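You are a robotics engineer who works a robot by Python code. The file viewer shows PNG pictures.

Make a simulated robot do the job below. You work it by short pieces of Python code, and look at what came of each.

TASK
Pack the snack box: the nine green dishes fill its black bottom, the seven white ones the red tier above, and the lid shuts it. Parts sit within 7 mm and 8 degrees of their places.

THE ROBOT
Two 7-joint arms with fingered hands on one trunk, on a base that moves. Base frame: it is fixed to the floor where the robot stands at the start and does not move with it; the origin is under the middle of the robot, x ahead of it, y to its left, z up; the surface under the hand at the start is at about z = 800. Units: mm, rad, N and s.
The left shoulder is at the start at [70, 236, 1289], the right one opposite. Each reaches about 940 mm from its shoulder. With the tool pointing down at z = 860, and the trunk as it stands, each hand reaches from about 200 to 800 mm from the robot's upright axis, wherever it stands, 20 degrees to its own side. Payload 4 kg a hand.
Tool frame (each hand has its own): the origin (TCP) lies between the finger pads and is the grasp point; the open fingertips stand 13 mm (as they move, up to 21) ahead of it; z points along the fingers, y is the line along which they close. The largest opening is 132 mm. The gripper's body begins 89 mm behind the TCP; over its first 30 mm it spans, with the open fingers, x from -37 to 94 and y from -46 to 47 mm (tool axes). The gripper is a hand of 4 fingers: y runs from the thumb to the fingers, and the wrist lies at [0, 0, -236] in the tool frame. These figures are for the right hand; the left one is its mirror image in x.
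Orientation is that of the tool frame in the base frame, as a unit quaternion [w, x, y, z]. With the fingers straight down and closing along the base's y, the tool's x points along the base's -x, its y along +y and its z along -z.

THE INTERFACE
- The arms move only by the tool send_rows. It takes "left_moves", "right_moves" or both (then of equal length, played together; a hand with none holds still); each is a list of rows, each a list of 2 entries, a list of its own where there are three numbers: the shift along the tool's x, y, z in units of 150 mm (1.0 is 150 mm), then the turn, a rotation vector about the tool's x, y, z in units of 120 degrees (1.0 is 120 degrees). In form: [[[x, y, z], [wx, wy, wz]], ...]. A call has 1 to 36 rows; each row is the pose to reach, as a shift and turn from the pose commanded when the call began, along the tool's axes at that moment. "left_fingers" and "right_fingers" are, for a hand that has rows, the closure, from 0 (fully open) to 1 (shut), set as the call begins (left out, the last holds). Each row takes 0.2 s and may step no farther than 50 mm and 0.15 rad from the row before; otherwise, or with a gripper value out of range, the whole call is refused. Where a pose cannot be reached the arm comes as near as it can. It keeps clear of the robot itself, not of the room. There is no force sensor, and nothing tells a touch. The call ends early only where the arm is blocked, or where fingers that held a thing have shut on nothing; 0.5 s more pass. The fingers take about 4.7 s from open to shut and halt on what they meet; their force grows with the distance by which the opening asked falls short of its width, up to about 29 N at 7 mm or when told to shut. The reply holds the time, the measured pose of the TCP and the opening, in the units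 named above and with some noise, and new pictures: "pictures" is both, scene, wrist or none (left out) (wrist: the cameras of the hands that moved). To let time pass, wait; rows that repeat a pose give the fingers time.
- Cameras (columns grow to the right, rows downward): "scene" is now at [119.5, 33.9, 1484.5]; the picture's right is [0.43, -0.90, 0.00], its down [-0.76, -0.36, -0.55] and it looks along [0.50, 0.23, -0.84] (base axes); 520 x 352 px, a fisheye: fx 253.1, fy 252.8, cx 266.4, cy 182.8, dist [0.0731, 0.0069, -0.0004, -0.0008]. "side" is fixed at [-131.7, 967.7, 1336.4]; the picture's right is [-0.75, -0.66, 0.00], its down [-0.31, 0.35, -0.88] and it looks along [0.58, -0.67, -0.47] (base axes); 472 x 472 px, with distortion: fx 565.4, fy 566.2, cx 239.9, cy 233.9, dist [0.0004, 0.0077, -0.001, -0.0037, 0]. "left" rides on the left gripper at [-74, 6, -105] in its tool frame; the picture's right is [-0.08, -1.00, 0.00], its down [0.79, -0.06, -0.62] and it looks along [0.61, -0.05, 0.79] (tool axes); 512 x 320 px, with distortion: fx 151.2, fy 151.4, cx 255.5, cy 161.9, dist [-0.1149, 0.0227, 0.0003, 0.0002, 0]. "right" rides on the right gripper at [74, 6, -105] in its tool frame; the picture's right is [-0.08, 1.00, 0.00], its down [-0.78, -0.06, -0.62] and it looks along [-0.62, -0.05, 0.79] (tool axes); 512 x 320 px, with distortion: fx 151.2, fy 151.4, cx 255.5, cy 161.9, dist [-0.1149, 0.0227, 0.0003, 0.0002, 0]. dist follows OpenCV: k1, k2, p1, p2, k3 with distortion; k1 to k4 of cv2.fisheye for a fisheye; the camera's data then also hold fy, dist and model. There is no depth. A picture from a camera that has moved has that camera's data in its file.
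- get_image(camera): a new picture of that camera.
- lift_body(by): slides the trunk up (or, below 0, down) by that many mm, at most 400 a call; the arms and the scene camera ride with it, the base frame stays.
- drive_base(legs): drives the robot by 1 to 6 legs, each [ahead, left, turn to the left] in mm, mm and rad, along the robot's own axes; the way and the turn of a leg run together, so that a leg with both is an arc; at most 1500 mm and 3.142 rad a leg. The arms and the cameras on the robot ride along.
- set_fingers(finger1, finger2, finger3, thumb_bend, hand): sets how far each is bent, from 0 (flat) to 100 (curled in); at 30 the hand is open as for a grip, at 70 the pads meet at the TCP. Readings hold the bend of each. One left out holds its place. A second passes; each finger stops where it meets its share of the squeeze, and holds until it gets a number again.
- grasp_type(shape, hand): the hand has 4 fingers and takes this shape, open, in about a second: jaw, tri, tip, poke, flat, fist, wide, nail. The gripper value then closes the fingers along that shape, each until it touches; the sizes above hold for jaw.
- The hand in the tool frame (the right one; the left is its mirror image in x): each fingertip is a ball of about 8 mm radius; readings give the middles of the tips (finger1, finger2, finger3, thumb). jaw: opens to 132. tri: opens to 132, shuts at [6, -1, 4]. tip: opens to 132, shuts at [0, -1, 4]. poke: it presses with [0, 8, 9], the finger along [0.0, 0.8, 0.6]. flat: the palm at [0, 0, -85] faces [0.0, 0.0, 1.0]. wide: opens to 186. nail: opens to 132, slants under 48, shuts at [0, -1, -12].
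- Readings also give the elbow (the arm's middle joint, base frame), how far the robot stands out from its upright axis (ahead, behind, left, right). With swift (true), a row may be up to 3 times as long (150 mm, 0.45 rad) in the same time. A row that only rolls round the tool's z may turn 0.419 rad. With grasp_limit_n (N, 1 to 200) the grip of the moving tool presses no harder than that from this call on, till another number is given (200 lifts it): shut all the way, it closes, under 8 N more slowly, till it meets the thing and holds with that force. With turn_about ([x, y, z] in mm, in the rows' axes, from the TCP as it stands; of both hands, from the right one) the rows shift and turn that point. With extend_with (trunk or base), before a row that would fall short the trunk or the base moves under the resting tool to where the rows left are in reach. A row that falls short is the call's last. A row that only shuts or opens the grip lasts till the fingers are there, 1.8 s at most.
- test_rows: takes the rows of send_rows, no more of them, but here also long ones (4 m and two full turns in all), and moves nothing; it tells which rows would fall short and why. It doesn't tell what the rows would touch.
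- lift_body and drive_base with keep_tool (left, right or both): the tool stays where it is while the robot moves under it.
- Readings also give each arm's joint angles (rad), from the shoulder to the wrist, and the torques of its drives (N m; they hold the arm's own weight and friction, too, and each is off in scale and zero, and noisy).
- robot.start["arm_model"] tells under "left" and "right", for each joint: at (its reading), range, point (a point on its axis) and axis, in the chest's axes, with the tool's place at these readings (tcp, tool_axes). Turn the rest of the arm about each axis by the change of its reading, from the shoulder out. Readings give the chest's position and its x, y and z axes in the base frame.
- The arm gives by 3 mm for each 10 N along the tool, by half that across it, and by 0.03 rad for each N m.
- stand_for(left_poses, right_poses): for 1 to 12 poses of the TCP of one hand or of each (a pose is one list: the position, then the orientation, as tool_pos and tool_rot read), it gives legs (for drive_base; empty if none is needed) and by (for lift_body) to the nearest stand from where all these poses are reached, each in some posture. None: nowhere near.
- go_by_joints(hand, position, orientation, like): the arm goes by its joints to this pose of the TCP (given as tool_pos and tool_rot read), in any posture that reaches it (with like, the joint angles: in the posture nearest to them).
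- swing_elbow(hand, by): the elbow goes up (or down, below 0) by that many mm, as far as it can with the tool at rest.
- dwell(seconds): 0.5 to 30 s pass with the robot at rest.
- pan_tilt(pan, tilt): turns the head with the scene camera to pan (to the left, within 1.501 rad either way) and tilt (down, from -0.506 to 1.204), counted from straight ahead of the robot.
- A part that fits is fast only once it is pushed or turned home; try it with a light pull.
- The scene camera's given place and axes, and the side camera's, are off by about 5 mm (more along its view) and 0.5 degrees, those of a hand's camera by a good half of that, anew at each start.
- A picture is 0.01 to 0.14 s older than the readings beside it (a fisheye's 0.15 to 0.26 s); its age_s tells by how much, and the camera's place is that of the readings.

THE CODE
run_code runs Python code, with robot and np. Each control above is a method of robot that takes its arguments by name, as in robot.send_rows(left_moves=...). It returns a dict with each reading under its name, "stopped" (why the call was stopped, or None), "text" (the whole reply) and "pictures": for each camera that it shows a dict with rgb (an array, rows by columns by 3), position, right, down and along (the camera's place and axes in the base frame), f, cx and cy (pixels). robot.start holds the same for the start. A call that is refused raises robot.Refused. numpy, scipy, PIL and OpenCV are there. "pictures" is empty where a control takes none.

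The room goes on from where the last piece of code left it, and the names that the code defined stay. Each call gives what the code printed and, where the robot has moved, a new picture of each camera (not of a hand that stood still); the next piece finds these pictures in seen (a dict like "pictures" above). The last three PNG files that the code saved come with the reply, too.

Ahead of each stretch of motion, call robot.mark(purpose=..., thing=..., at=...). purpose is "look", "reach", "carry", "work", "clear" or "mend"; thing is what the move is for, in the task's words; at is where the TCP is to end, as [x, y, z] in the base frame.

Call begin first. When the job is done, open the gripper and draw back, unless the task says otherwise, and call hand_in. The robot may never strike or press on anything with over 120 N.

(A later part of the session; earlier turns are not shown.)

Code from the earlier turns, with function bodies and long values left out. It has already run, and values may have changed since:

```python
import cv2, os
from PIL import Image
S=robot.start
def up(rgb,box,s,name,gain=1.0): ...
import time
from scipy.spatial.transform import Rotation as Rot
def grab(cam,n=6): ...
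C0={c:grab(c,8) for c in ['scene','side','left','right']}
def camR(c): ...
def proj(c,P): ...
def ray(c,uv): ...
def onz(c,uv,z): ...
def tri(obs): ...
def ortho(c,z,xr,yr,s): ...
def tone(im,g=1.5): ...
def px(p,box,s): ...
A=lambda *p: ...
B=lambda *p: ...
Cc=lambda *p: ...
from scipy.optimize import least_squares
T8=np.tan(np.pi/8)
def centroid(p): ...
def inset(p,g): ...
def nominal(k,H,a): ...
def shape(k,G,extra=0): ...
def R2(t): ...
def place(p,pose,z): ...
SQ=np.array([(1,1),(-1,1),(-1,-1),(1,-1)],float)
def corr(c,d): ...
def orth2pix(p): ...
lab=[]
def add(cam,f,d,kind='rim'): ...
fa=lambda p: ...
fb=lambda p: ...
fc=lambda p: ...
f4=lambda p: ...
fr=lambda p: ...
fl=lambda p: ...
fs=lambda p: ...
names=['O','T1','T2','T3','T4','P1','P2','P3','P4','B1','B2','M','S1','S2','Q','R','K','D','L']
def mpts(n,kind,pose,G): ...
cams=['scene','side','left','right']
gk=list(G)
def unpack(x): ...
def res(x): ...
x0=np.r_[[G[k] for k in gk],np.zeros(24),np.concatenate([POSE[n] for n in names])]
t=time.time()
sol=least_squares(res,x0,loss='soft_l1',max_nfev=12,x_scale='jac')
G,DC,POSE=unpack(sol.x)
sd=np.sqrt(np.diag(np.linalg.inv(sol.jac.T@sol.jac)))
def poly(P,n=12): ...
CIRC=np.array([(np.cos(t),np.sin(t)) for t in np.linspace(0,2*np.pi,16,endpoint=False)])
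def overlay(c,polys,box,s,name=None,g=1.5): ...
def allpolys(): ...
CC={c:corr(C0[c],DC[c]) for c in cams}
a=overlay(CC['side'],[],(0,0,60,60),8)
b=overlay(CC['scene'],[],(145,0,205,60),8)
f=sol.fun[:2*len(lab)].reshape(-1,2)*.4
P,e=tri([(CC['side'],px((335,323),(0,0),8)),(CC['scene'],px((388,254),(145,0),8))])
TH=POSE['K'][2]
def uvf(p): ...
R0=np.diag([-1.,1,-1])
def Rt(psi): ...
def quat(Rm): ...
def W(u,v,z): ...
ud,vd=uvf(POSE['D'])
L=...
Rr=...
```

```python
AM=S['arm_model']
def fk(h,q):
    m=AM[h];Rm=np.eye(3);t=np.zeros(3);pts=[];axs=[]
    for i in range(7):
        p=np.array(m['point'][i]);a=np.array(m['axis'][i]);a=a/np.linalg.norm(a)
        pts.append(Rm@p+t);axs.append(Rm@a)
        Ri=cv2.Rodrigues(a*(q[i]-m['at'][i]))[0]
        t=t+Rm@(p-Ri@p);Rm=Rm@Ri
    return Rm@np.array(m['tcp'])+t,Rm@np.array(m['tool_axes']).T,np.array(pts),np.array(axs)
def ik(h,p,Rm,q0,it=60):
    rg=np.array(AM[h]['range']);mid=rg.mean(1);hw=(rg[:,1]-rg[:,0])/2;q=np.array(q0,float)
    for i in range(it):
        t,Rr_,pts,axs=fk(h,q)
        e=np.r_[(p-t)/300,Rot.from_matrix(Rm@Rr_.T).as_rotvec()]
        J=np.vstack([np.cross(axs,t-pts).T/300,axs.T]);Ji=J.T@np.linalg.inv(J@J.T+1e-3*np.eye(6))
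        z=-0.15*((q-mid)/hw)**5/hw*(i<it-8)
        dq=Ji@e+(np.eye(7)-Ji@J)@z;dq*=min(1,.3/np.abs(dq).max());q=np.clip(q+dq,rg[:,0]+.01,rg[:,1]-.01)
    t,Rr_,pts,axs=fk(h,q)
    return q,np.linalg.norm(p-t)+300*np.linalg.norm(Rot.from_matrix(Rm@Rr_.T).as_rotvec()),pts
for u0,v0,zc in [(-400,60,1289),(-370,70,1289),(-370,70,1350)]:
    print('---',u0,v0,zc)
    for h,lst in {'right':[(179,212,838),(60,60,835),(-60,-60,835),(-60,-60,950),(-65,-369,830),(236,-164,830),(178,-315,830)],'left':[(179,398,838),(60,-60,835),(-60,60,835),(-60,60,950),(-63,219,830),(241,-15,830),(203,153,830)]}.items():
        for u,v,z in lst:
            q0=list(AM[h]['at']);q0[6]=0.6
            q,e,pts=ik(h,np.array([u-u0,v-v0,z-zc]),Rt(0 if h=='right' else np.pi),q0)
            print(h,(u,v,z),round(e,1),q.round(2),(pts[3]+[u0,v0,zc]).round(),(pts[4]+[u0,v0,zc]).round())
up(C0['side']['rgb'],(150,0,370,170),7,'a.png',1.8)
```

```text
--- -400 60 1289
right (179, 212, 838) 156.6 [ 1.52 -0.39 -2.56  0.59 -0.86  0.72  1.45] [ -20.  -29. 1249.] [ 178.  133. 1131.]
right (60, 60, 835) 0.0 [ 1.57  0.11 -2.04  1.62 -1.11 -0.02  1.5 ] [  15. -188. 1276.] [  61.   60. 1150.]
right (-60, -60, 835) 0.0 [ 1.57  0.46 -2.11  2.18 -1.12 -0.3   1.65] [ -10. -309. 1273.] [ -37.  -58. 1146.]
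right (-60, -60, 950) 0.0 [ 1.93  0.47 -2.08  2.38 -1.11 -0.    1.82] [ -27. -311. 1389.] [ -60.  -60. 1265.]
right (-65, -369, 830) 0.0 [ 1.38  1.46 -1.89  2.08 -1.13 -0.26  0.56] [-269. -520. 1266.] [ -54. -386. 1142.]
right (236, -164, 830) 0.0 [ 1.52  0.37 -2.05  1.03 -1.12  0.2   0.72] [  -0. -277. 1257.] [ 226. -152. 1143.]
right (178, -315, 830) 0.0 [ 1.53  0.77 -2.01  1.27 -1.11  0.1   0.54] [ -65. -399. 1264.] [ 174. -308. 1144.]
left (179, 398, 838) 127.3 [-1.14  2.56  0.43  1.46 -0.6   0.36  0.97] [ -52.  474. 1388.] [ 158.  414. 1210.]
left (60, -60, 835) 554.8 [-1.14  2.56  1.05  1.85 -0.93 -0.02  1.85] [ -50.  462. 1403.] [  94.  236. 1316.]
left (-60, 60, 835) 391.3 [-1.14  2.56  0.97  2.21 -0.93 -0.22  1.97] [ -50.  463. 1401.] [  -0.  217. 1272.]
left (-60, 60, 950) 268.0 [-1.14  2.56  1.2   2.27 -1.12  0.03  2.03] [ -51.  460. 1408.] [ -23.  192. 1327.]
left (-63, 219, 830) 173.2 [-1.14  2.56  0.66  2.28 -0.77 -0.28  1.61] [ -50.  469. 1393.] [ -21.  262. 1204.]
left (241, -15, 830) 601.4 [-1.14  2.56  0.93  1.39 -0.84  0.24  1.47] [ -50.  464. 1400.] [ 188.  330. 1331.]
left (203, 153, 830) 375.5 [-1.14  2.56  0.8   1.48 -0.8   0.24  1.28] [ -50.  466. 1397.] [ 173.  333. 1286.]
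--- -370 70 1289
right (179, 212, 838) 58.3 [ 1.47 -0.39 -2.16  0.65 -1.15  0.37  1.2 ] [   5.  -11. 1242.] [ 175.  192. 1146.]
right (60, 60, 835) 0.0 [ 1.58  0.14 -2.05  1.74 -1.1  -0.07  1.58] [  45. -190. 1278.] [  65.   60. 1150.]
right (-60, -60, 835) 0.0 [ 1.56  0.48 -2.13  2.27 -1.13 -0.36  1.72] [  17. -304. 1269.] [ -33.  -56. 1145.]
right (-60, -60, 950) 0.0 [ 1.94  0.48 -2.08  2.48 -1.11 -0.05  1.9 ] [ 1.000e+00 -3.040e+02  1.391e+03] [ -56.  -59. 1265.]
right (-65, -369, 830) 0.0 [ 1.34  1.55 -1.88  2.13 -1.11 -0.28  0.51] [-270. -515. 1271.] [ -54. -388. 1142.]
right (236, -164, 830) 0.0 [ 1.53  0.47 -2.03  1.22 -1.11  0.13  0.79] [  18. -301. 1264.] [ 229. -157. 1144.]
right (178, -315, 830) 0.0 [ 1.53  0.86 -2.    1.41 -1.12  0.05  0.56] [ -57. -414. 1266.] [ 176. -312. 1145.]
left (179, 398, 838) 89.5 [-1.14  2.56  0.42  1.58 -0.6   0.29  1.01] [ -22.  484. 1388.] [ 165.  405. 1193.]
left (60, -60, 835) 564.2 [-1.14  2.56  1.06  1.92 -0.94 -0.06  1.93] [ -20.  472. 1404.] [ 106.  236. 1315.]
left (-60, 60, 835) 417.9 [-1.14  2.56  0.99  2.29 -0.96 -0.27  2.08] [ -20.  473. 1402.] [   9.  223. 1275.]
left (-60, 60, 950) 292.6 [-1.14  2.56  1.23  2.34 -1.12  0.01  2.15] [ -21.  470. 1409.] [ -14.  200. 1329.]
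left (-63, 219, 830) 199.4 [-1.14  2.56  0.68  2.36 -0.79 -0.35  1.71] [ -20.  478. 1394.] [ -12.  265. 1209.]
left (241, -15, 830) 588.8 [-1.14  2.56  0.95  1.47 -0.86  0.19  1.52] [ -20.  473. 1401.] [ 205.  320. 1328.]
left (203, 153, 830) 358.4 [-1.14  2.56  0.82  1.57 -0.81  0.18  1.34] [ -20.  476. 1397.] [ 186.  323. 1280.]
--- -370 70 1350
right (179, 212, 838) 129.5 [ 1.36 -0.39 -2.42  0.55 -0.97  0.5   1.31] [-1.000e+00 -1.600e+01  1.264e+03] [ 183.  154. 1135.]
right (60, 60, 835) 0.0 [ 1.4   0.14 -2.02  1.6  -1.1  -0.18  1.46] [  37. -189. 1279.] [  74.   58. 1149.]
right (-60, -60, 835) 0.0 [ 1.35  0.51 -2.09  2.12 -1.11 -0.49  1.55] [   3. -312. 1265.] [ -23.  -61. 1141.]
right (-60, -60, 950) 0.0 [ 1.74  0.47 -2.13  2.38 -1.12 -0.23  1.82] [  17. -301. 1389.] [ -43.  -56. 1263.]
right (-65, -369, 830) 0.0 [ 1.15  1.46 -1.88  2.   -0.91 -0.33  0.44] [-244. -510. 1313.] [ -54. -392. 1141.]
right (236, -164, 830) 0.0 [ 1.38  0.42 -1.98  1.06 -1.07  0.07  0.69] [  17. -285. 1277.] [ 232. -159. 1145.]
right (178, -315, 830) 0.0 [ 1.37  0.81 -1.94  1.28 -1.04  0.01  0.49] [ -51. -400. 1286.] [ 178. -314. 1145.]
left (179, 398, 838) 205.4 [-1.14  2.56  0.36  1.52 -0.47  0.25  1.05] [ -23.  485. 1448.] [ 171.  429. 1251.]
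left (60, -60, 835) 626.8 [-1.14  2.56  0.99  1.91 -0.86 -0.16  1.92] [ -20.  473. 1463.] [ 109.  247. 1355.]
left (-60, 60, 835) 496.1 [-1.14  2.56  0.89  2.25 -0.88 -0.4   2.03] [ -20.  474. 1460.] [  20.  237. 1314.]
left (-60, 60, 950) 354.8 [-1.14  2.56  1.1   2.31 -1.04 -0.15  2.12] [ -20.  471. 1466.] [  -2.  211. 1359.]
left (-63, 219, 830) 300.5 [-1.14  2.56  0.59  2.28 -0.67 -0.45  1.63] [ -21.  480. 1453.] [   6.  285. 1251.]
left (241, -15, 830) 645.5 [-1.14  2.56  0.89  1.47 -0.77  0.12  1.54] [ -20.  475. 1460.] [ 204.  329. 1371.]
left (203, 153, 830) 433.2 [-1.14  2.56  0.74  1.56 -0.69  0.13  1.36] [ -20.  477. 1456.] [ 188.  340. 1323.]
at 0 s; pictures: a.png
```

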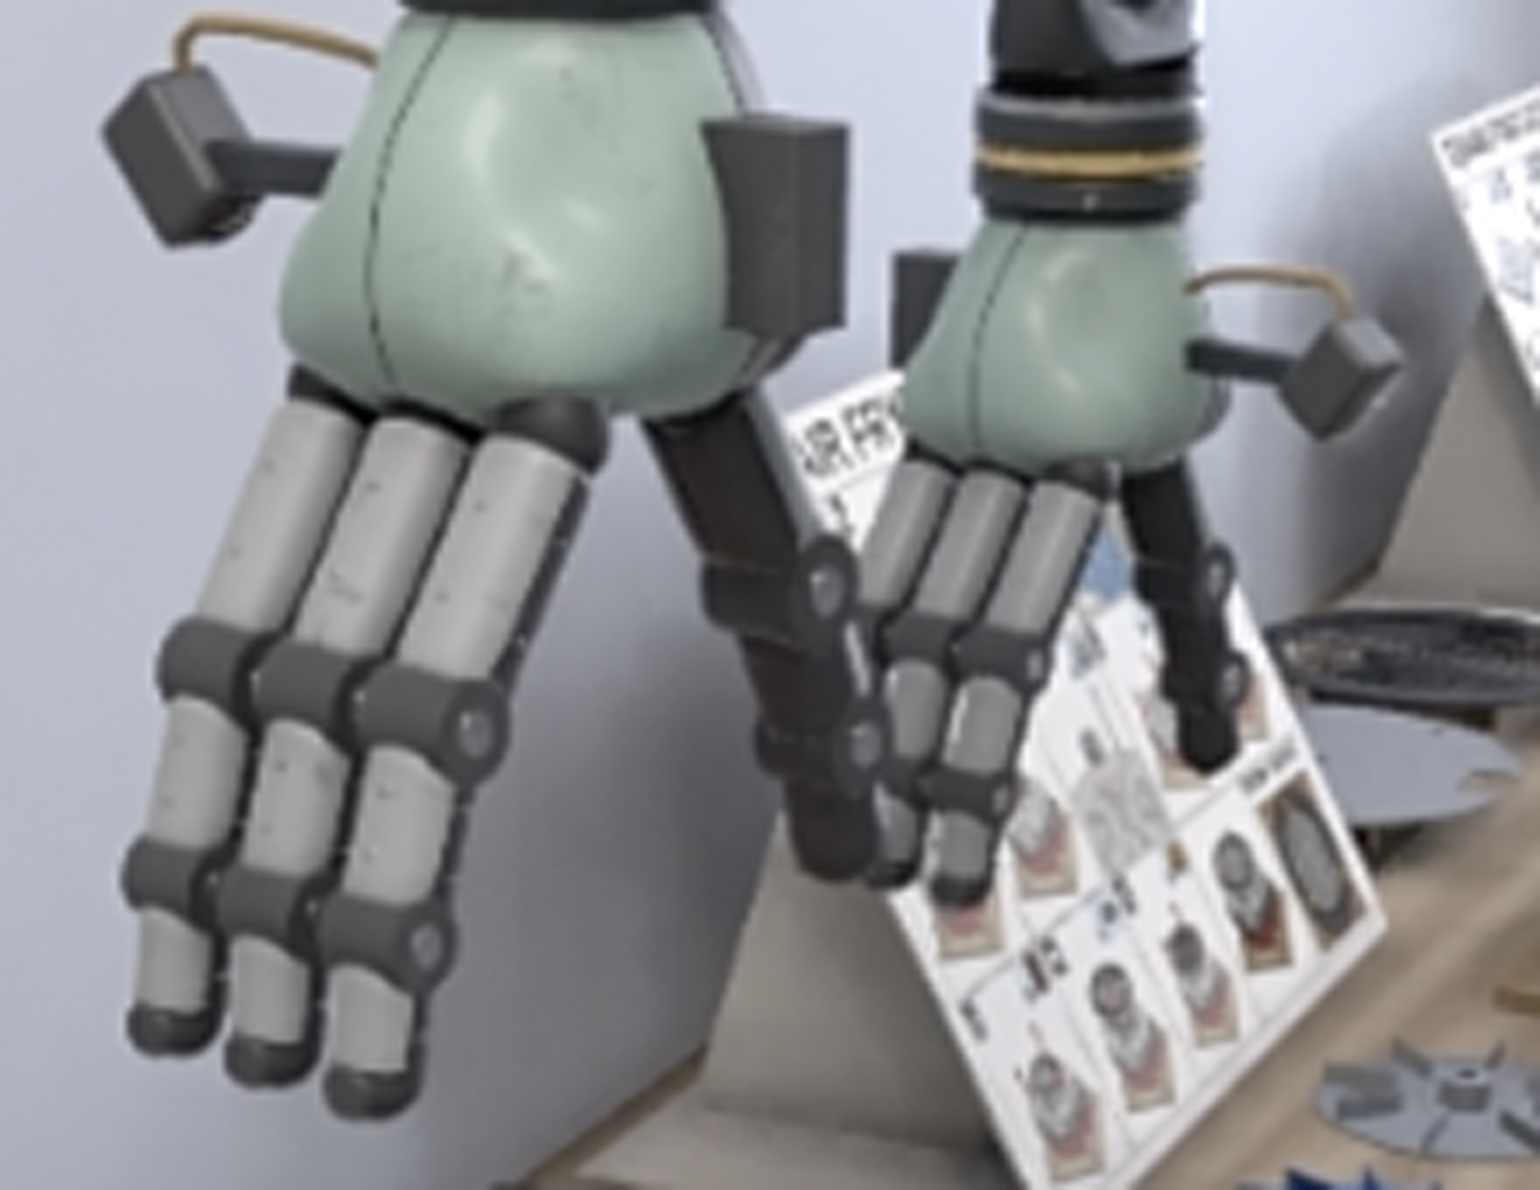

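```python
QN=[1.57,0.4,-2.05,1.8,-1.1,0,1.2]
for u0,v0,zc in [(-370,70,1289),(-370,100,1289),(-370,130,1289),(-350,70,1289),(-350,100,1289),(-370,100,1240),(-370,70,1200)]:
    print('---',u0,v0,zc)
    for h,lst in {'right':[(179,212,838),(149,212,838),(-65,-369,830)],'left':[(209,398,838),(241,-15,830),(-63,219,830),(-63,219,920),(-60,60,950)]}.items():
        for u,v,z in lst:
            q,e,pts=ik(h,np.array([u-u0,v-v0,z-zc]),Rt(0 if h=='right' else np.pi),QN)
            print(h,(u,v,z),round(e,1),q.round(2),(pts[3]+[u0,v0,zc]).round())
```

```text
--- -370 70 1289
right (179, 212, 838) 58.3 [ 1.47 -0.39 -2.15  0.64 -1.16  0.36  1.2 ] [   4.  -11. 1241.]
right (149, 212, 838) 0.0 [ 1.47 -0.36 -2.01  0.84 -1.2   0.19  1.26] [   8.  -18. 1244.]
right (-65, -369, 830) 0.0 [ 1.31  1.55 -1.85  2.13 -1.11 -0.28  0.51] [-271. -515. 1271.]
left (209, 398, 838) 0.0 [ 1.55  0.72 -2.01  1.33 -1.12  0.09  0.64] [ -23.  509. 1271.]
left (241, -15, 830) 32.2 [ 1.49 -0.39 -2.48  0.56 -0.94  0.66  1.24] [   7.  153. 1240.]
left (-63, 219, 830) 0.0 [ 1.52  0.58 -2.12  2.29 -1.14 -0.4   1.64] [1.000e+00 4.700e+02 1.259e+03]
left (-63, 219, 920) 0.0 [ 1.84  0.56 -2.13  2.47 -1.13 -0.16  1.81] [  -2.  465. 1356.]
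left (-60, 60, 950) 0.0 [ 1.91  0.06 -1.96  2.22 -1.07  0.06  2.11] [  29.  294. 1396.]
--- -370 100 1289
right (179, 212, 838) 0.0 [ 1.47 -0.32 -2.04  0.8  -1.19  0.23  1.19] [  15.   -2. 1245.]
right (149, 212, 838) 0.0 [ 1.49 -0.25 -2.    1.   -1.18  0.15  1.3 ] [  24.  -23. 1251.]
right (-65, -369, 830) 0.0 [ 1.3   1.6  -1.83  2.07 -1.09 -0.24  0.41] [-285. -486. 1275.]
left (209, 398, 838) 0.0 [ 1.55  0.67 -2.02  1.36 -1.12  0.08  0.71] [ -14.  526. 1272.]
left (241, -15, 830) 101.4 [ 1.46 -0.39 -2.56  0.45 -0.81  0.82  1.38] [   6.  185. 1229.]
left (-63, 219, 830) 0.0 [ 1.53  0.46 -2.13  2.26 -1.13 -0.38  1.73] [  19.  462. 1263.]
left (-63, 219, 920) 0.0 [ 1.84  0.45 -2.1   2.44 -1.11 -0.14  1.89] [  14.  458. 1361.]
left (-60, 60, 950) 0.0 [ 1.91 -0.02 -1.94  2.15 -1.08  0.09  2.13] [  27.  296. 1394.]
--- -370 130 1289
right (179, 212, 838) 0.0 [ 1.5  -0.21 -2.02  0.96 -1.18  0.18  1.22] [  29.   -8. 1252.]
right (149, 212, 838) 0.0 [ 1.52 -0.16 -2.    1.13 -1.16  0.13  1.33] [  34.  -25. 1258.]
right (-65, -369, 830) 0.0 [ 1.3   1.63 -1.83  2.   -1.08 -0.2   0.32] [-297. -457. 1278.]
left (209, 398, 838) 0.0 [ 1.55  0.62 -2.02  1.37 -1.12  0.08  0.78] [  -4.  541. 1272.]
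left (241, -15, 830) 173.5 [ 1.45 -0.39 -2.56  0.37 -0.54  0.99  1.67] [   6.  215. 1226.]
left (-63, 219, 830) 0.0 [ 1.55  0.35 -2.12  2.22 -1.12 -0.35  1.8 ] [  32.  456. 1266.]
left (-63, 219, 920) 0.0 [ 1.84  0.34 -2.08  2.39 -1.1  -0.12  1.96] [  25.  452. 1365.]
left (-60, 60, 950) 0.0 [ 1.9  -0.1  -1.92  2.06 -1.08  0.12  2.13] [  24.  299. 1391.]
--- -350 70 1289
right (179, 212, 838) 0.0 [ 1.46 -0.39 -2.04  0.77 -1.2   0.23  1.23] [  24.  -10. 1243.]
right (149, 212, 838) 0.0 [ 1.48 -0.33 -1.99  0.97 -1.2   0.14  1.34] [  34.  -29. 1248.]
right (-65, -369, 830) 0.0 [ 1.27  1.6  -1.84  2.18 -1.09 -0.3   0.5 ] [-267. -516. 1275.]
left (209, 398, 838) 0.0 [ 1.55  0.77 -2.01  1.43 -1.12  0.05  0.68] [ -14.  524. 1272.]
left (241, -15, 830) 0.0 [ 1.46 -0.35 -2.17  0.62 -1.13  0.39  1.08] [  31.  161. 1238.]
left (-63, 219, 830) 0.0 [ 1.51  0.56 -2.14  2.34 -1.14 -0.44  1.7 ] [  24.  465. 1256.]
left (-63, 219, 920) 17.8 [ 1.83  0.54 -2.13  2.5  -1.13 -0.2   1.88] [  22.  458. 1356.]
left (-60, 60, 950) 0.0 [ 1.92  0.03 -1.95  2.27 -1.07  0.04  2.18] [  48.  285. 1397.]
--- -350 100 1289
right (179, 212, 838) 0.0 [ 1.49 -0.27 -2.01  0.94 -1.19  0.17  1.27] [  41.  -17. 1249.]
right (149, 212, 838) 0.0 [ 1.5  -0.23 -1.99  1.11 -1.18  0.12  1.38] [  47.  -32. 1255.]
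right (-65, -369, 830) 0.0 [ 1.27  1.65 -1.83  2.12 -1.07 -0.26  0.4 ] [-282. -487. 1280.]
left (209, 398, 838) 0.0 [ 1.56  0.72 -2.01  1.45 -1.12  0.04  0.75] [  -3.  540. 1273.]
left (241, -15, 830) 72.6 [ 1.49 -0.39 -2.45  0.58 -0.96  0.63  1.28] [  27.  182. 1242.]
left (-63, 219, 830) 0.0 [ 1.53  0.43 -2.15  2.31 -1.13 -0.41  1.79] [  42.  455. 1260.]
left (-63, 219, 920) 0.0 [ 1.84  0.41 -2.11  2.49 -1.1  -0.17  1.97] [  38.  448. 1363.]
left (-60, 60, 950) 0.0 [ 1.91 -0.05 -1.92  2.19 -1.08  0.07  2.19] [  46.  287. 1395.]
--- -370 100 1240
right (179, 212, 838) 0.0 [ 1.61 -0.29 -2.06  0.94 -1.18  0.32  1.29] [  22.  -12. 1240.]
right (149, 212, 838) 0.0 [ 1.63 -0.24 -2.02  1.12 -1.17  0.25  1.4 ] [  28.  -29. 1248.]
right (-65, -369, 830) 0.0 [ 1.38  1.66 -1.74  2.15 -1.26 -0.18  0.46] [-304. -487. 1234.]
left (209, 398, 838) 0.0 [ 1.68  0.69 -2.07  1.44 -1.16  0.15  0.76] [ -17.  532. 1259.]
left (241, -15, 830) 79.6 [ 1.61 -0.39 -2.53  0.61 -0.9   0.77  1.35] [  12.  184. 1227.]
left (-63, 219, 830) 0.0 [ 1.7   0.44 -2.13  2.36 -1.12 -0.26  1.83] [  21.  458. 1268.]
left (-63, 219, 920) 0.0 [ 1.99  0.47 -2.05  2.5  -1.1   0.01  1.94] [  -3.  464. 1361.]
left (-60, 60, 950) 0.0 [ 2.04  0.01 -1.88  2.18 -1.06  0.22  2.16] [  11.  306. 1390.]
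--- -370 70 1200
right (179, 212, 838) 0.0 [ 1.7  -0.39 -2.11  0.88 -1.17  0.47  1.33] [   7.  -11. 1227.]
right (149, 212, 838) 0.0 [ 1.72 -0.33 -2.04  1.06 -1.18  0.38  1.43] [  15.  -30. 1236.]
right (-65, -369, 830) 0.0 [ 1.45  1.65 -1.67  2.27 -1.4  -0.13  0.62] [-299. -517. 1196.]
left (209, 398, 838) 0.0 [ 1.79  0.74 -2.12  1.46 -1.19  0.21  0.72] [ -32.  517. 1247.]
left (241, -15, 830) 0.0 [ 1.67 -0.34 -2.24  0.72 -1.13  0.58  1.16] [  16.  164. 1214.]
left (-63, 219, 830) 0.0 [ 1.83  0.56 -2.13  2.47 -1.13 -0.17  1.81] [  -2.  465. 1266.]
left (-63, 219, 920) 48.3 [ 2.11  0.62 -2.02  2.5  -1.14  0.14  1.89] [ -40.  480. 1345.]
left (-60, 60, 950) 0.0 [ 2.14  0.13 -1.84  2.28 -1.05  0.31  2.16] [  -6.  316. 1384.]
at 0 s; pictures: none, as the robot has not moved
```

```python
d=W(-370,100,0)[:2];leg=R2(-TH/2)@d*(TH/2)/np.sin(TH/2)
robot.mark(purpose='reach',thing='snack box and dishes',at=[float(v) for v in W(109,181,1038)])
r=robot.drive_base(legs=[[float(leg[0]),float(leg[1]),float(TH)]]);print(d,r['text'])
r=robot.pan_tilt(pan=-0.15,tilt=1.05);print(r['text'])
```

```text
[ 36.03150249 289.24737129] clock: 2.8
left_tool_pos: [220.4, 819.2, 1124.2]
left_tool_rot: [-0.001, -0.138, 0.99, -0.002]
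left_grip_width: 131.9
left_shape: jaw
left_bend: [30.0, 30.0, 30.0, 30.0]
left_fingertips: [[-22.7, 74.0, 4.5], [-0.3, 73.5, 5.6], [23.4, 73.7, 5.8], [0.4, -76.1, 3.1]]
left_joint angles: [0.298, 2.285, -0.272, 2.285, -1.154, 0.56, -2.513]
left_joint torques: [4.78, 13.42, 6.89, -4.0, -0.07, 0.02, 0.11]
left_elbow: [-68.1, 777.5, 1510.1]
right_tool_pos: [475.6, 497.9, 1037.6]
right_tool_rot: [-0.001, -0.137, 0.991, -0.002]
right_grip_width: 131.8
right_shape: jaw
right_bend: [30.0, 30.0, 30.0, 30.0]
right_fingertips: [[22.8, 73.8, 5.0], [-0.6, 74.1, 4.4], [-23.4, 73.8, 4.8], [0.2, -76.1, 4.9]]
right_joint angles: [2.005, -0.049, -1.911, 1.574, -1.208, 0.433, 1.628]
right_joint torques: [19.91, 4.76, 7.08, -2.32, 0.15, -0.08, 0.22]
right_elbow: [460.7, 213.3, 1424.9]
trunk travel left (down, up): [-769.0, 171.0]
robot x, y, heading: [37.8, 289.7, 0.274]
stands out: [522.0, 288.0, 590.0, 294.0]
chest position: [39.6, 293.7, 1289.8]
chest axes: [[0.9625, 0.2714, -0.0027], [-0.2714, 0.9625, -0.0025], [0.0019, 0.0031, 1.0]]
head pan, tilt: [0.44, 0.986]
clock: 4.1
left_tool_pos: [220.6, 818.8, 1124.4]
left_tool_rot: [-0.001, -0.137, 0.991, -0.001]
left_grip_width: 131.9
left_shape: jaw
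left_bend: [30.0, 30.0, 30.0, 30.0]
left_fingertips: [[-22.7, 74.0, 4.5], [-0.3, 73.5, 5.6], [23.4, 73.7, 5.8], [0.4, -76.1, 3.1]]
left_joint angles: [0.298, 2.285, -0.274, 2.285, -1.154, 0.559, -2.515]
left_joint torques: [4.84, 12.73, 6.93, -4.25, -0.05, -0.03, 0.07]
left_elbow: [-68.3, 782.5, 1512.0]
right_tool_pos: [475.7, 497.4, 1037.8]
right_tool_rot: [-0.001, -0.137, 0.991, -0.001]
right_grip_width: 131.8
right_shape: jaw
right_bend: [30.0, 30.0, 30.0, 30.0]
right_fingertips: [[22.8, 73.8, 5.0], [-0.6, 74.1, 4.4], [-23.4, 73.8, 4.8], [0.2, -76.1, 4.9]]
right_joint angles: [2.005, -0.051, -1.909, 1.574, -1.208, 0.433, 1.628]
right_joint torques: [19.14, 4.06, 8.07, -2.82, -0.02, 0.05, 0.21]
right_elbow: [460.7, 213.3, 1424.9]
trunk travel left (down, up): [-769.0, 171.0]
robot x, y, heading: [37.8, 289.6, 0.274]
stands out: [522.0, 288.0, 589.0, 295.0]
chest position: [38.8, 292.7, 1290.0]
chest axes: [[0.9625, 0.2712, -0.0026], [-0.2712, 0.9625, -0.0019], [0.002, 0.0026, 1.0]]
head pan, tilt: [-0.148, 1.049]
at 4 s; pictures: scene, right, left, side
```

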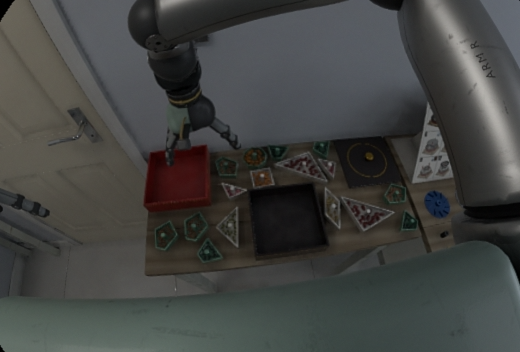

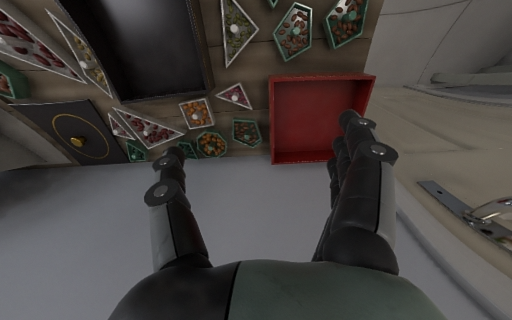

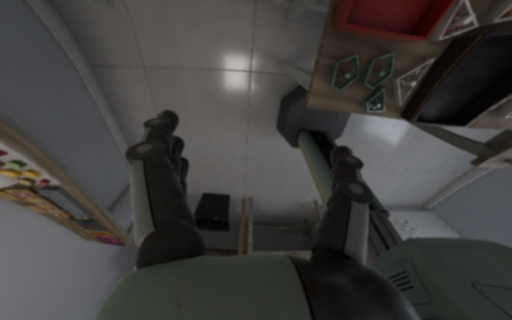

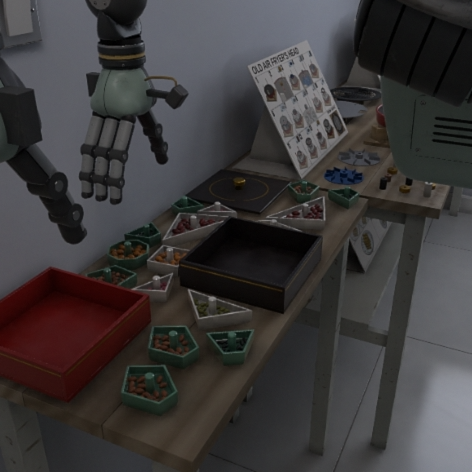

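```python
C1={c:grab(c,6) for c in cams}
VIEWS=[]
for CS in (C0,C1):
    for c in cams:
        if CS is C1 and c=='side': continue
        v=dict(CS[c]);v['cam']=c;VIEWS.append(v)
from scipy.ndimage import gaussian_filter1d
def samp(img,uv): return cv2.remap(img,uv[...,0].astype(np.float32),uv[...,1].astype(np.float32),cv2.INTER_CUBIC)
def measure(c,P,mode,rng=4,seg=10,marg=4,col=None,minr=5,Nz=np.array([0,0,1.])):
    """P: closed 3D polygon (ccw). returns list of (edge, uv, mm_per_px, strength). mode ridge / +1 / -1 (outward gradient sign) / 0"""
    img=c['rgb'].astype(np.float32);out=[];h,w=img.shape[:2]
    for i in range(len(P)):
        a,b=P[i],P[(i+1)%len(P)];Ln=np.linalg.norm(b-a);e=(b-a)/Ln;n=np.cross(e,Nz)
        k=max(1,int(round((Ln-2*marg)/seg)));sl=(Ln-2*marg)/k
        for j in range(k):
            m=a+e*(marg+sl*(j+.5))
            X=(m-c['position'])@camR(c).T
            if X[2]<0.5*np.linalg.norm(X): continue
            u3=proj(c,[m,m+e,m+n]);te=u3[1]-u3[0];te/=np.linalg.norm(te);dn=u3[2]-u3[0];mpp=1/max(abs(te[0]*dn[1]-te[1]*dn[0]),1e-3)
            if mpp>5: continue
            sg=max(0.9 if mode=='ridge' else .4,0.7*mpp);st=sg/5
            N=int((rng+3.5*sg)/st);o=np.arange(-N,N+1)*st;s=np.linspace(-sl/2,sl/2,9)
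            uv=proj(c,m+o[:,None,None]*n+s[None,:,None]*e)
            if uv[...,0].min()<1 or uv[...,1].min()<1 or uv[...,0].max()>w-2 or uv[...,1].max()>h-2: continue
            if 'mask' in c and c['mask'][uv[...,1].round().astype(int),uv[...,0].round().astype(int)].any(): continue
            pr=samp(img,uv).mean(1);y=pr[:,0] if col=='red' else pr@[.3,.5,.2]
            if mode=='ridge': rs=-gaussian_filter1d(y,5,order=2,mode='nearest',truncate=6)*25
            else:
                rs=gaussian_filter1d(y,5,order=1,mode='nearest')*5;rs=rs*mode if mode else abs(rs)
            ii=np.where(abs(o)<=rng)[0];p=ii[np.argmax(rs[ii])]
            if p in(ii[0],ii[-1]) or rs[p]<minr: continue
            cc=pr[p]
            if col=='green' and not cc[1]>cc[0]*1.1: continue
            if col=='white' and (cc.max()>cc.min()*1.3): continue
            off=o[p]+st*0.5*(rs[p-1]-rs[p+1])/(rs[p-1]-2*rs[p]+rs[p+1])
            out.append((i,proj(c,m+off*n),mpp,rs[p]))
    return out
def camray(c,uv): return ray(c,uv)@camR(c).T
def colof(n): return 'green' if n[0] in 'OTP' else 'white'
G['gr']=2.2
def lpoly(n,kind,G):
    if kind=='ridge':
        p=nominal(n[0],G['H'],G['a']);return inset(p,G['gr'])-centroid(p),G['h']
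    return SQ*(G['Hi'] if kind=='in' else G['Ho']),G['h'+n]
def collect(vi,c,objs,rng=4):
    o=[]
    for n in objs:
        for kind,mode in ([('ridge','ridge')] if n not in 'KDL' else [('out',0)] if n=='L' else [('in',1),('out',0)]):
            p,z=lpoly(n,kind,G);P=place(p,POSE[n],G['zt']+z)
            ms=measure(c,P,mode,rng if kind=='ridge' else min(rng,3.),seg=10 if kind=='ridge' else 20,col=colof(n) if kind=='ridge' else 'red' if n=='D' else None,minr=3 if kind=='ridge' else 2)
            if n in 'KD':
                keep=[]
                for m in ms:
                    e=P[(m[0]+1)%4]-P[m[0]];nn=np.array([e[1],-e[0],0]);facing=(c['position']-P[m[0]])@nn>0
                    if m[2]<2.8 and not(kind=='out' and facing): keep.append(m)
                ms=keep
            if ms: o.append(dict(v=vi,n=n,kind=kind,e=np.array([m[0] for m in ms]),uv=np.array([m[1] for m in ms]),d=camray(c,[m[1] for m in ms]),mpp=np.array([m[2] for m in ms])))
    return o
def edge_res(ob,pos,Rm,pose,p,z):
    v=ob['d']@Rm;X=pos[:2]+v[:,:2]*((z-pos[2])/v[:,2])[:,None]
    Xl=(X-pose[:2])@R2(pose[2]);e=np.roll(p,-1,0)-p;e/=np.linalg.norm(e,axis=1)[:,None];nn=np.stack([e[:,1],-e[:,0]],1)
    return ((Xl-p[ob['e']])*nn[ob['e']]).sum(1)
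from scipy.sparse import lil_matrix
DV={}
def vcam(i): v=VIEWS[i];return corr(v,DC[v['cam']]+DV.get(i,np.zeros(6)))
def BA(OBS,gk=['H','a','gr','zt','Ho','Hi','hK','hD','hL'],its=6):
    objs=sorted(set(o['n'] for o in OBS));vs=sorted(set(o['v'] for o in OBS))
    ig=0;ic=len(gk);iv=ic+24;io=iv+6*len(vs)
    x=np.r_[[G[k] for k in gk],np.concatenate([DC[c] for c in cams]),np.concatenate([DV.get(i,np.zeros(6)) for i in vs]),np.concatenate([POSE[n] for n in objs])]
    pw=np.zeros(len(x));pw[ic:iv]=1/np.concatenate([np.array([3,3,5,5,5,5])*(1 if c in('scene','side') else .55) for c in cams]);pw[iv:io]=np.tile(1/np.array([.3,.3,.3,1.5,1.5,1.5]),len(vs))
    for it in range(its):
        Hm=np.diag(pw**2+1e-6);b=-pw**2*x;ss=[]
        for ob in OBS:
            v=VIEWS[ob['v']];a=ic+6*cams.index(v['cam']);bb=iv+6*vs.index(ob['v']);o=io+3*objs.index(ob['n'])
            y=np.r_[x[:ic],x[a:a+6]+x[bb:bb+6],x[o:o+3]];Rm=camR(v)
            def f(y,pz=None):
                g=dict(G);g.update(zip(gk,y[:ic]));p,z=pz or lpoly(ob['n'],ob['kind'],g);d=y[ic:ic+6]
                return edge_res(ob,v['position']+d[:3]@Rm,cv2.Rodrigues(d[3:]/1000)[0].T@Rm,y[-3:],p,g['zt']+z+(g[ob['on']] if 'on' in ob else 0))/np.hypot(.25*ob['mpp'],.15)
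            r0=f(y);pz=lpoly(ob['n'],ob['kind'],{**G,**dict(zip(gk,y[:ic]))})
            J=np.stack([(f(y+1e-4*np.eye(len(y))[k],pz if k>=ic else None)-r0)/1e-4 for k in range(len(y))],1)
            J=np.c_[J[:,:ic+6],J[:,ic:]];idx=np.r_[np.arange(ic),a+np.arange(6),bb+np.arange(6),o+np.arange(3)]
            w=1/(1+(r0/1.5)**2)**2*0.4;ss+=list(r0)
            Hm[np.ix_(idx,idx)]+=J.T@(J*w[:,None]);b[idx]-=J.T@(w*r0)
        x=x+np.linalg.solve(Hm,b)
    sd=np.sqrt(np.diag(np.linalg.inv(Hm)))
    G.update(zip(gk,x[:ic]))
    for j,c in enumerate(cams): DC[c]=x[ic+6*j:ic+6*j+6].copy()
    for j,i in enumerate(vs): DV[i]=x[iv+6*j:iv+6*j+6].copy()
    for j,n in enumerate(objs): POSE[n]=x[io+3*j:io+3*j+3].copy()
    print('n',len(ss),'mad',round(np.median(np.abs(ss)),2),' '.join(f'{k}={G[k]:.2f}({s:.2f})' for k,s in zip(gk,sd)))
    for j,c in enumerate(cams): print(c,DC[c].round(1),sd[ic+6*j:ic+6*j+6].round(1))
    return {n:sd[io+3*j:io+3*j+3] for j,n in enumerate(objs)}
K0=POSE['K'].copy()
def uvf(p): return (np.array(p[:2])-K0[:2])@R2(TH)
def W(u,v,z): return np.r_[K0[:2]+R2(TH)@np.array([u,v]),z]
overlay(vcam(6),allpolys(),(0,0,400,180),4,'a.png')
overlay(vcam(4),allpolys(),(130,125,430,285),5,'b.png',2)
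overlay(vcam(5),allpolys(),(300,0,512,130),5,'c.png')
```

```text
at 4 s; pictures: a.png, b.png, c.png
```

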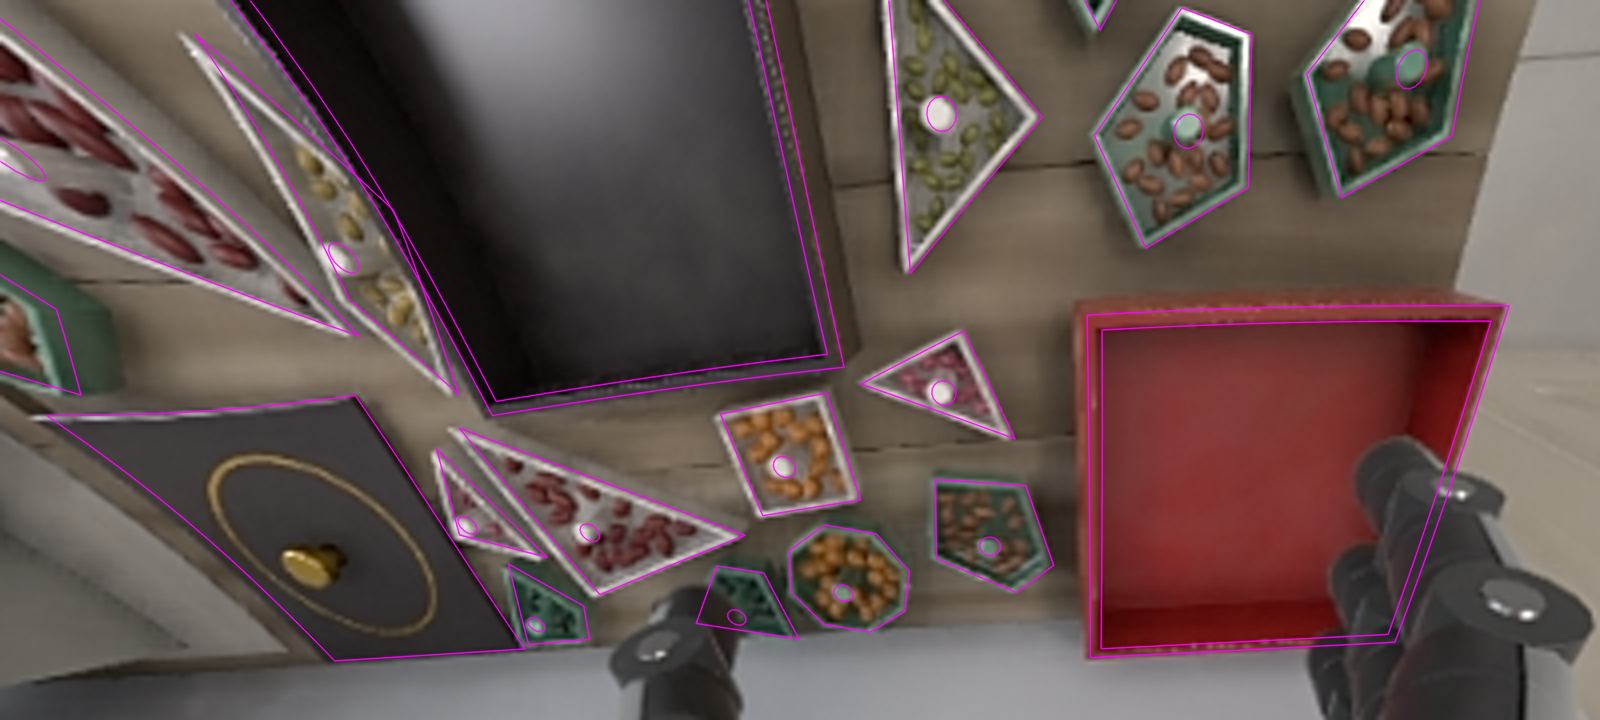

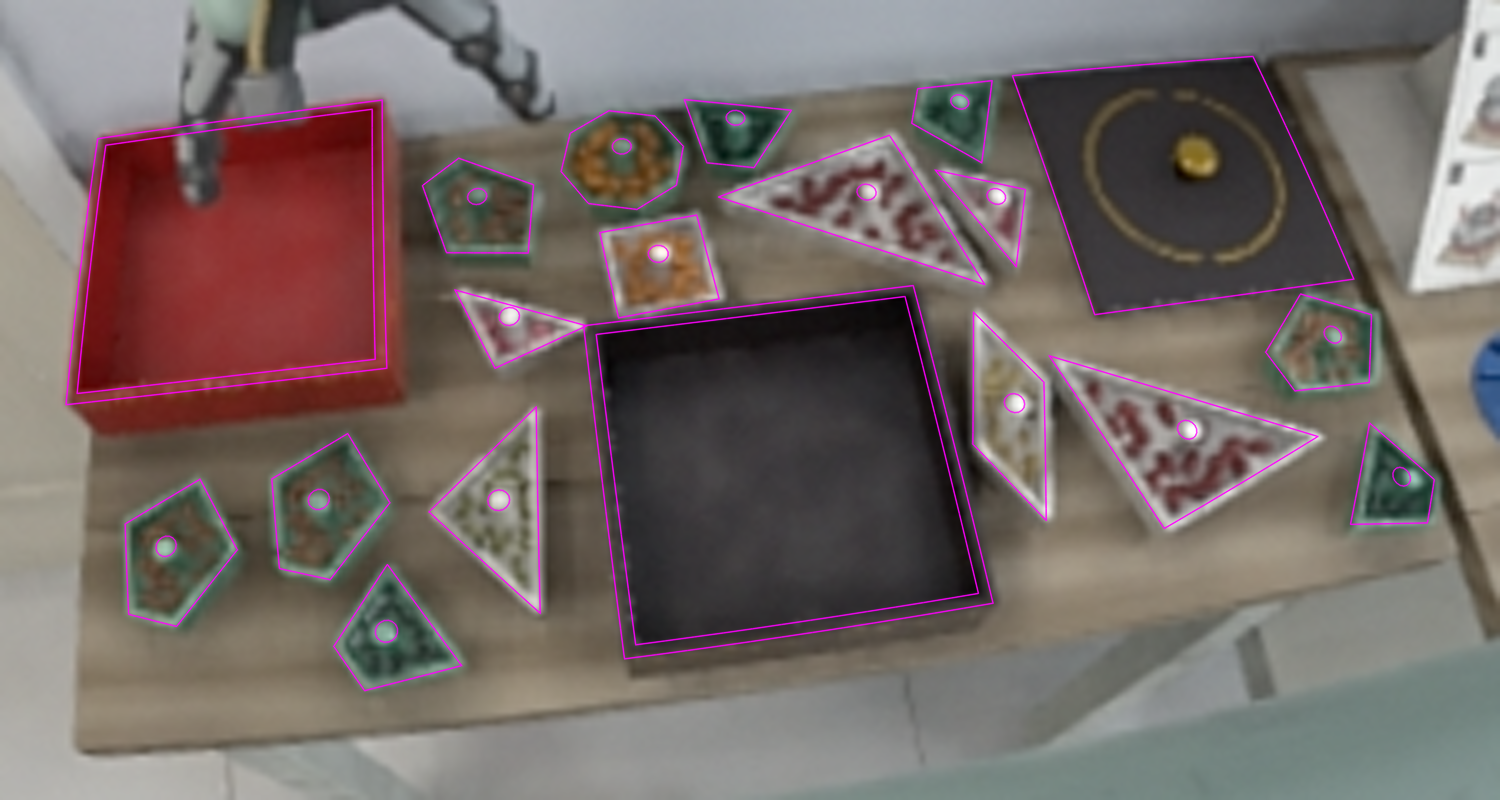

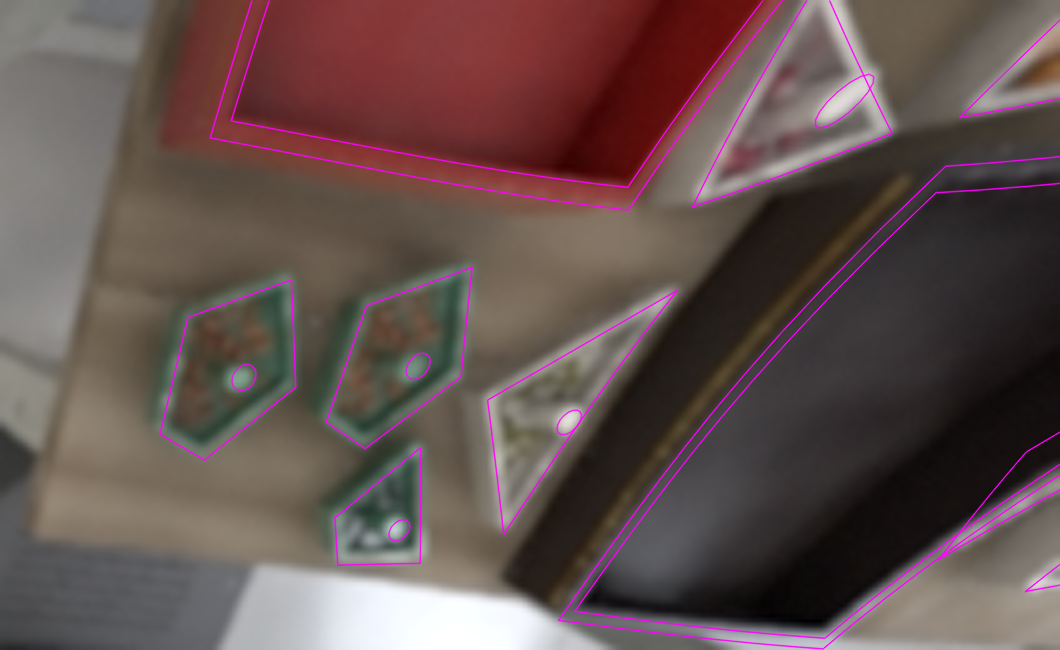

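```python
t=time.time()
for rep in range(2):
    OBS=[o for i in range(len(VIEWS)) for o in collect(i,vcam(i),names,4 if rep==0 else 3)]
    sd=BA(OBS,its=4)
for n in names: print(n,POSE[n][:2].round(1),round(np.degrees(POSE[n][2]),1),sd[n][:2].round(1),np.degrees(sd[n][2]).round(1))
print(time.time()-t)
robot.mark(purpose='reach',thing='green dish',at=[float(v) for v in np.r_[POSE['P4'][:2],832]])
r=robot.grasp_type(shape='tip',hand='right');print(r['right_fingertips'],r['right_bend'],r['right_grip_width'])
```

```text
n 1622 mad 0.33 H=90.11(0.51) a=38.03(0.27) gr=2.51(0.16) zt=803.40(1.46) Ho=96.11(0.23) Hi=90.07(0.18) hK=46.84(0.27) hD=50.72(0.22) hL=6.91(0.57)
scene [ 3.9 -0.3  3.9  0.6 -1.6 -5.8] [1.4 1.6 1.4 1.9 1.7 1.5]
side [ 0.3 -0.2  0.2  0.   5.8  0. ] [1.4 1.5 1.6 1.6 1.8 1.6]
left [-2.4  2.2  2.  -3.1 -1.1  2.7] [1.1 1.3 1.4 2.2 1.4 1.5]
right [-0.2  0.8  3.1 -2.7 -0.8 -1. ] [1.  1.2 1.4 1.6 1.3 1.4]
n 1754 mad 0.31 H=90.14(0.49) a=37.98(0.26) gr=2.53(0.16) zt=803.45(1.45) Ho=96.24(0.21) Hi=90.11(0.17) hK=46.78(0.23) hD=50.71(0.21) hL=7.13(0.42)
scene [ 4.5 -0.4  4.1  0.2 -2.6 -5.8] [1.4 1.5 1.4 1.9 1.6 1.5]
side [ 0.4 -0.1  0.   0.   5.9 -0.1] [1.4 1.4 1.6 1.6 1.8 1.6]
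left [-2.5  2.3  2.1 -3.2 -1.1  2.7] [1.1 1.3 1.4 2.2 1.4 1.5]
right [-0.3  0.7  3.2 -2.2 -0.2 -0.9] [1.  1.2 1.4 1.4 1.2 1.3]
O [620.3 411. ] 91.3 [1.5 1.1] 2.3
T1 [299.7 484.4] -42.5 [1.2 1. ] 0.6
T2 [652.8 341.3] 0.7 [1.6 1.2] 1.2
T3 [687.8 196.1] -97.8 [1.6 1.2] 0.8
T4 [454.2 -79.1] 73.6 [1.4 1.2] 0.7
P1 [323.6 619.4] -47.9 [1.2 1. ] 0.5
P2 [364.7 539.3] -47.9 [1.2 1. ] 0.5
P3 [571.4 491.6] -173.9 [1.4 1.1] 0.7
P4 [545.3 -44.6] -99.3 [1.5 1.2] 0.7
B1 [607.  253.8] 166.2 [1.5 1.1] 0.2
B2 [469.9  58.1] -10.9 [1.4 1.1] 0.1
M [379.7 439.8] 56.0 [1.2 1. ] 0.2
S1 [491.7 455.7] -9.6 [1.3 1.1] 0.4
S2 [616.  173.7] 128.3 [1.5 1.2] 0.6
Q [545.4 375.8] -114.6 [1.4 1.1] 0.5
R [474.7 161.5] -178.7 [1.4 1.1] 0.2
K [418.9 291.1] 15.4 [1.3 1. ] 0.1
D [508.  631.7] 15.4 [1.3 1.1] 0.1
L [670.9  38.9] 15.6 [1.7 1.2] 0.2
3.8051211833953857
[[22.9, 100.9, -9.4], [-0.6, 74.1, 4.4], [-23.4, 101.1, -10.2], [-0.1, -75.9, 4.0]] [2.0, 30.0, 2.0, 27.0] 131.9
at 5 s; pictures: scene, side
```

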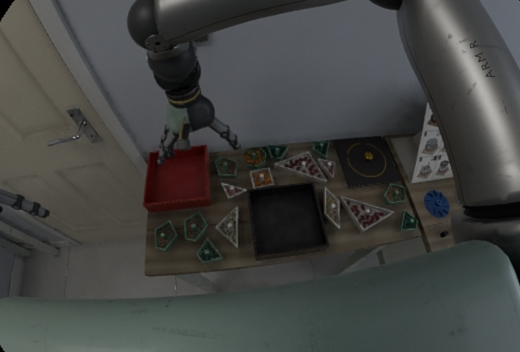

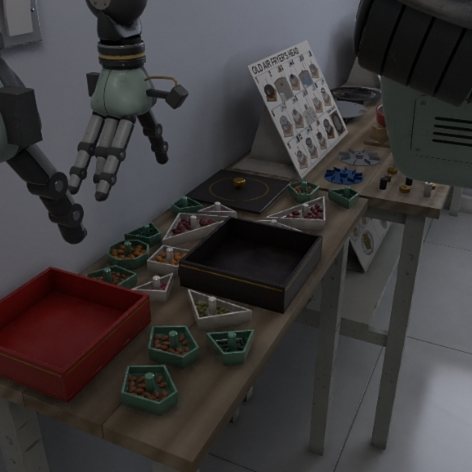

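```python
def RQ(q): return Rot.from_quat([q[1],q[2],q[3],q[0]]).as_matrix()
last=r
def tool(h,r=None):
    r=r or last;return np.array(r[h+'_tool_pos'],float),RQ(r[h+'_tool_rot'])
c=vcam(6);p,Rm=tool('right')
def onx(c,uv,x,p,Rm):
    o=(c['position']-p)@Rm;v=ray(c,uv)@Rm;return o+v*((x-o[0])/v[:,0])[:,None]
f0=lambda p:px(p,(0,0),4)
for x in (32,34): print(onx(c,[f0((1513,598)),f0((1452,490))],x,p,Rm).round(1))
for x in (9,11): print(onx(c,[fr((45,766)),f0((657,647))],x,p,Rm).round(1))
# floors
def zfit(c,n,uv,kind='in'):
    P=mpts(n,kind,POSE[n],G);best=[]
    for k in range(4):
        for z in np.arange(-5,20,.25): best.append((np.linalg.norm(proj(c,[P[k,0],P[k,1],G['zt']+z])-uv),k,z))
    return min(best)
print(zfit(vcam(1),'D',f4((218,566))),zfit(vcam(1),'D',f4((272,1008)),'out'),zfit(vcam(1),'K',fc((829,1270)),'out'))
fl_=lambda n,z:place(SQ*90,POSE[n],G['zt']+z)
a=overlay(vcam(3),[fl_('K',4)],(290,0,470,130),6,'a.png',4)
overlay(vcam(1),[fl_('D',8),place(SQ*96,POSE['D'],G['zt']+4)],(0,255,165,410),8,'b.png',2.2)
sd_=grab('side',4);up(sd_['rgb'],(55,55,200,210),8,'c.png',2)
```

```text
[[ 32.   59.3 -47.8]
 [ 32.   69.  -17.8]]
[[ 34.   56.6 -50.6]
 [ 34.   65.8 -22.1]]
[[  9.  -59.1 -46.1]
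 [  9.  -72.7 -15.2]]
[[ 11.  -57.1 -47.9]
 [ 11.  -70.3 -18. ]]
(np.float64(0.3884745840254314), 3, np.float64(6.75)) (np.float64(0.14927481016179373), 1, np.float64(2.0)) (np.float64(0.2415202708173669), 1, np.float64(-2.5))
at 5 s; pictures: a.png, b.png, c.png
```

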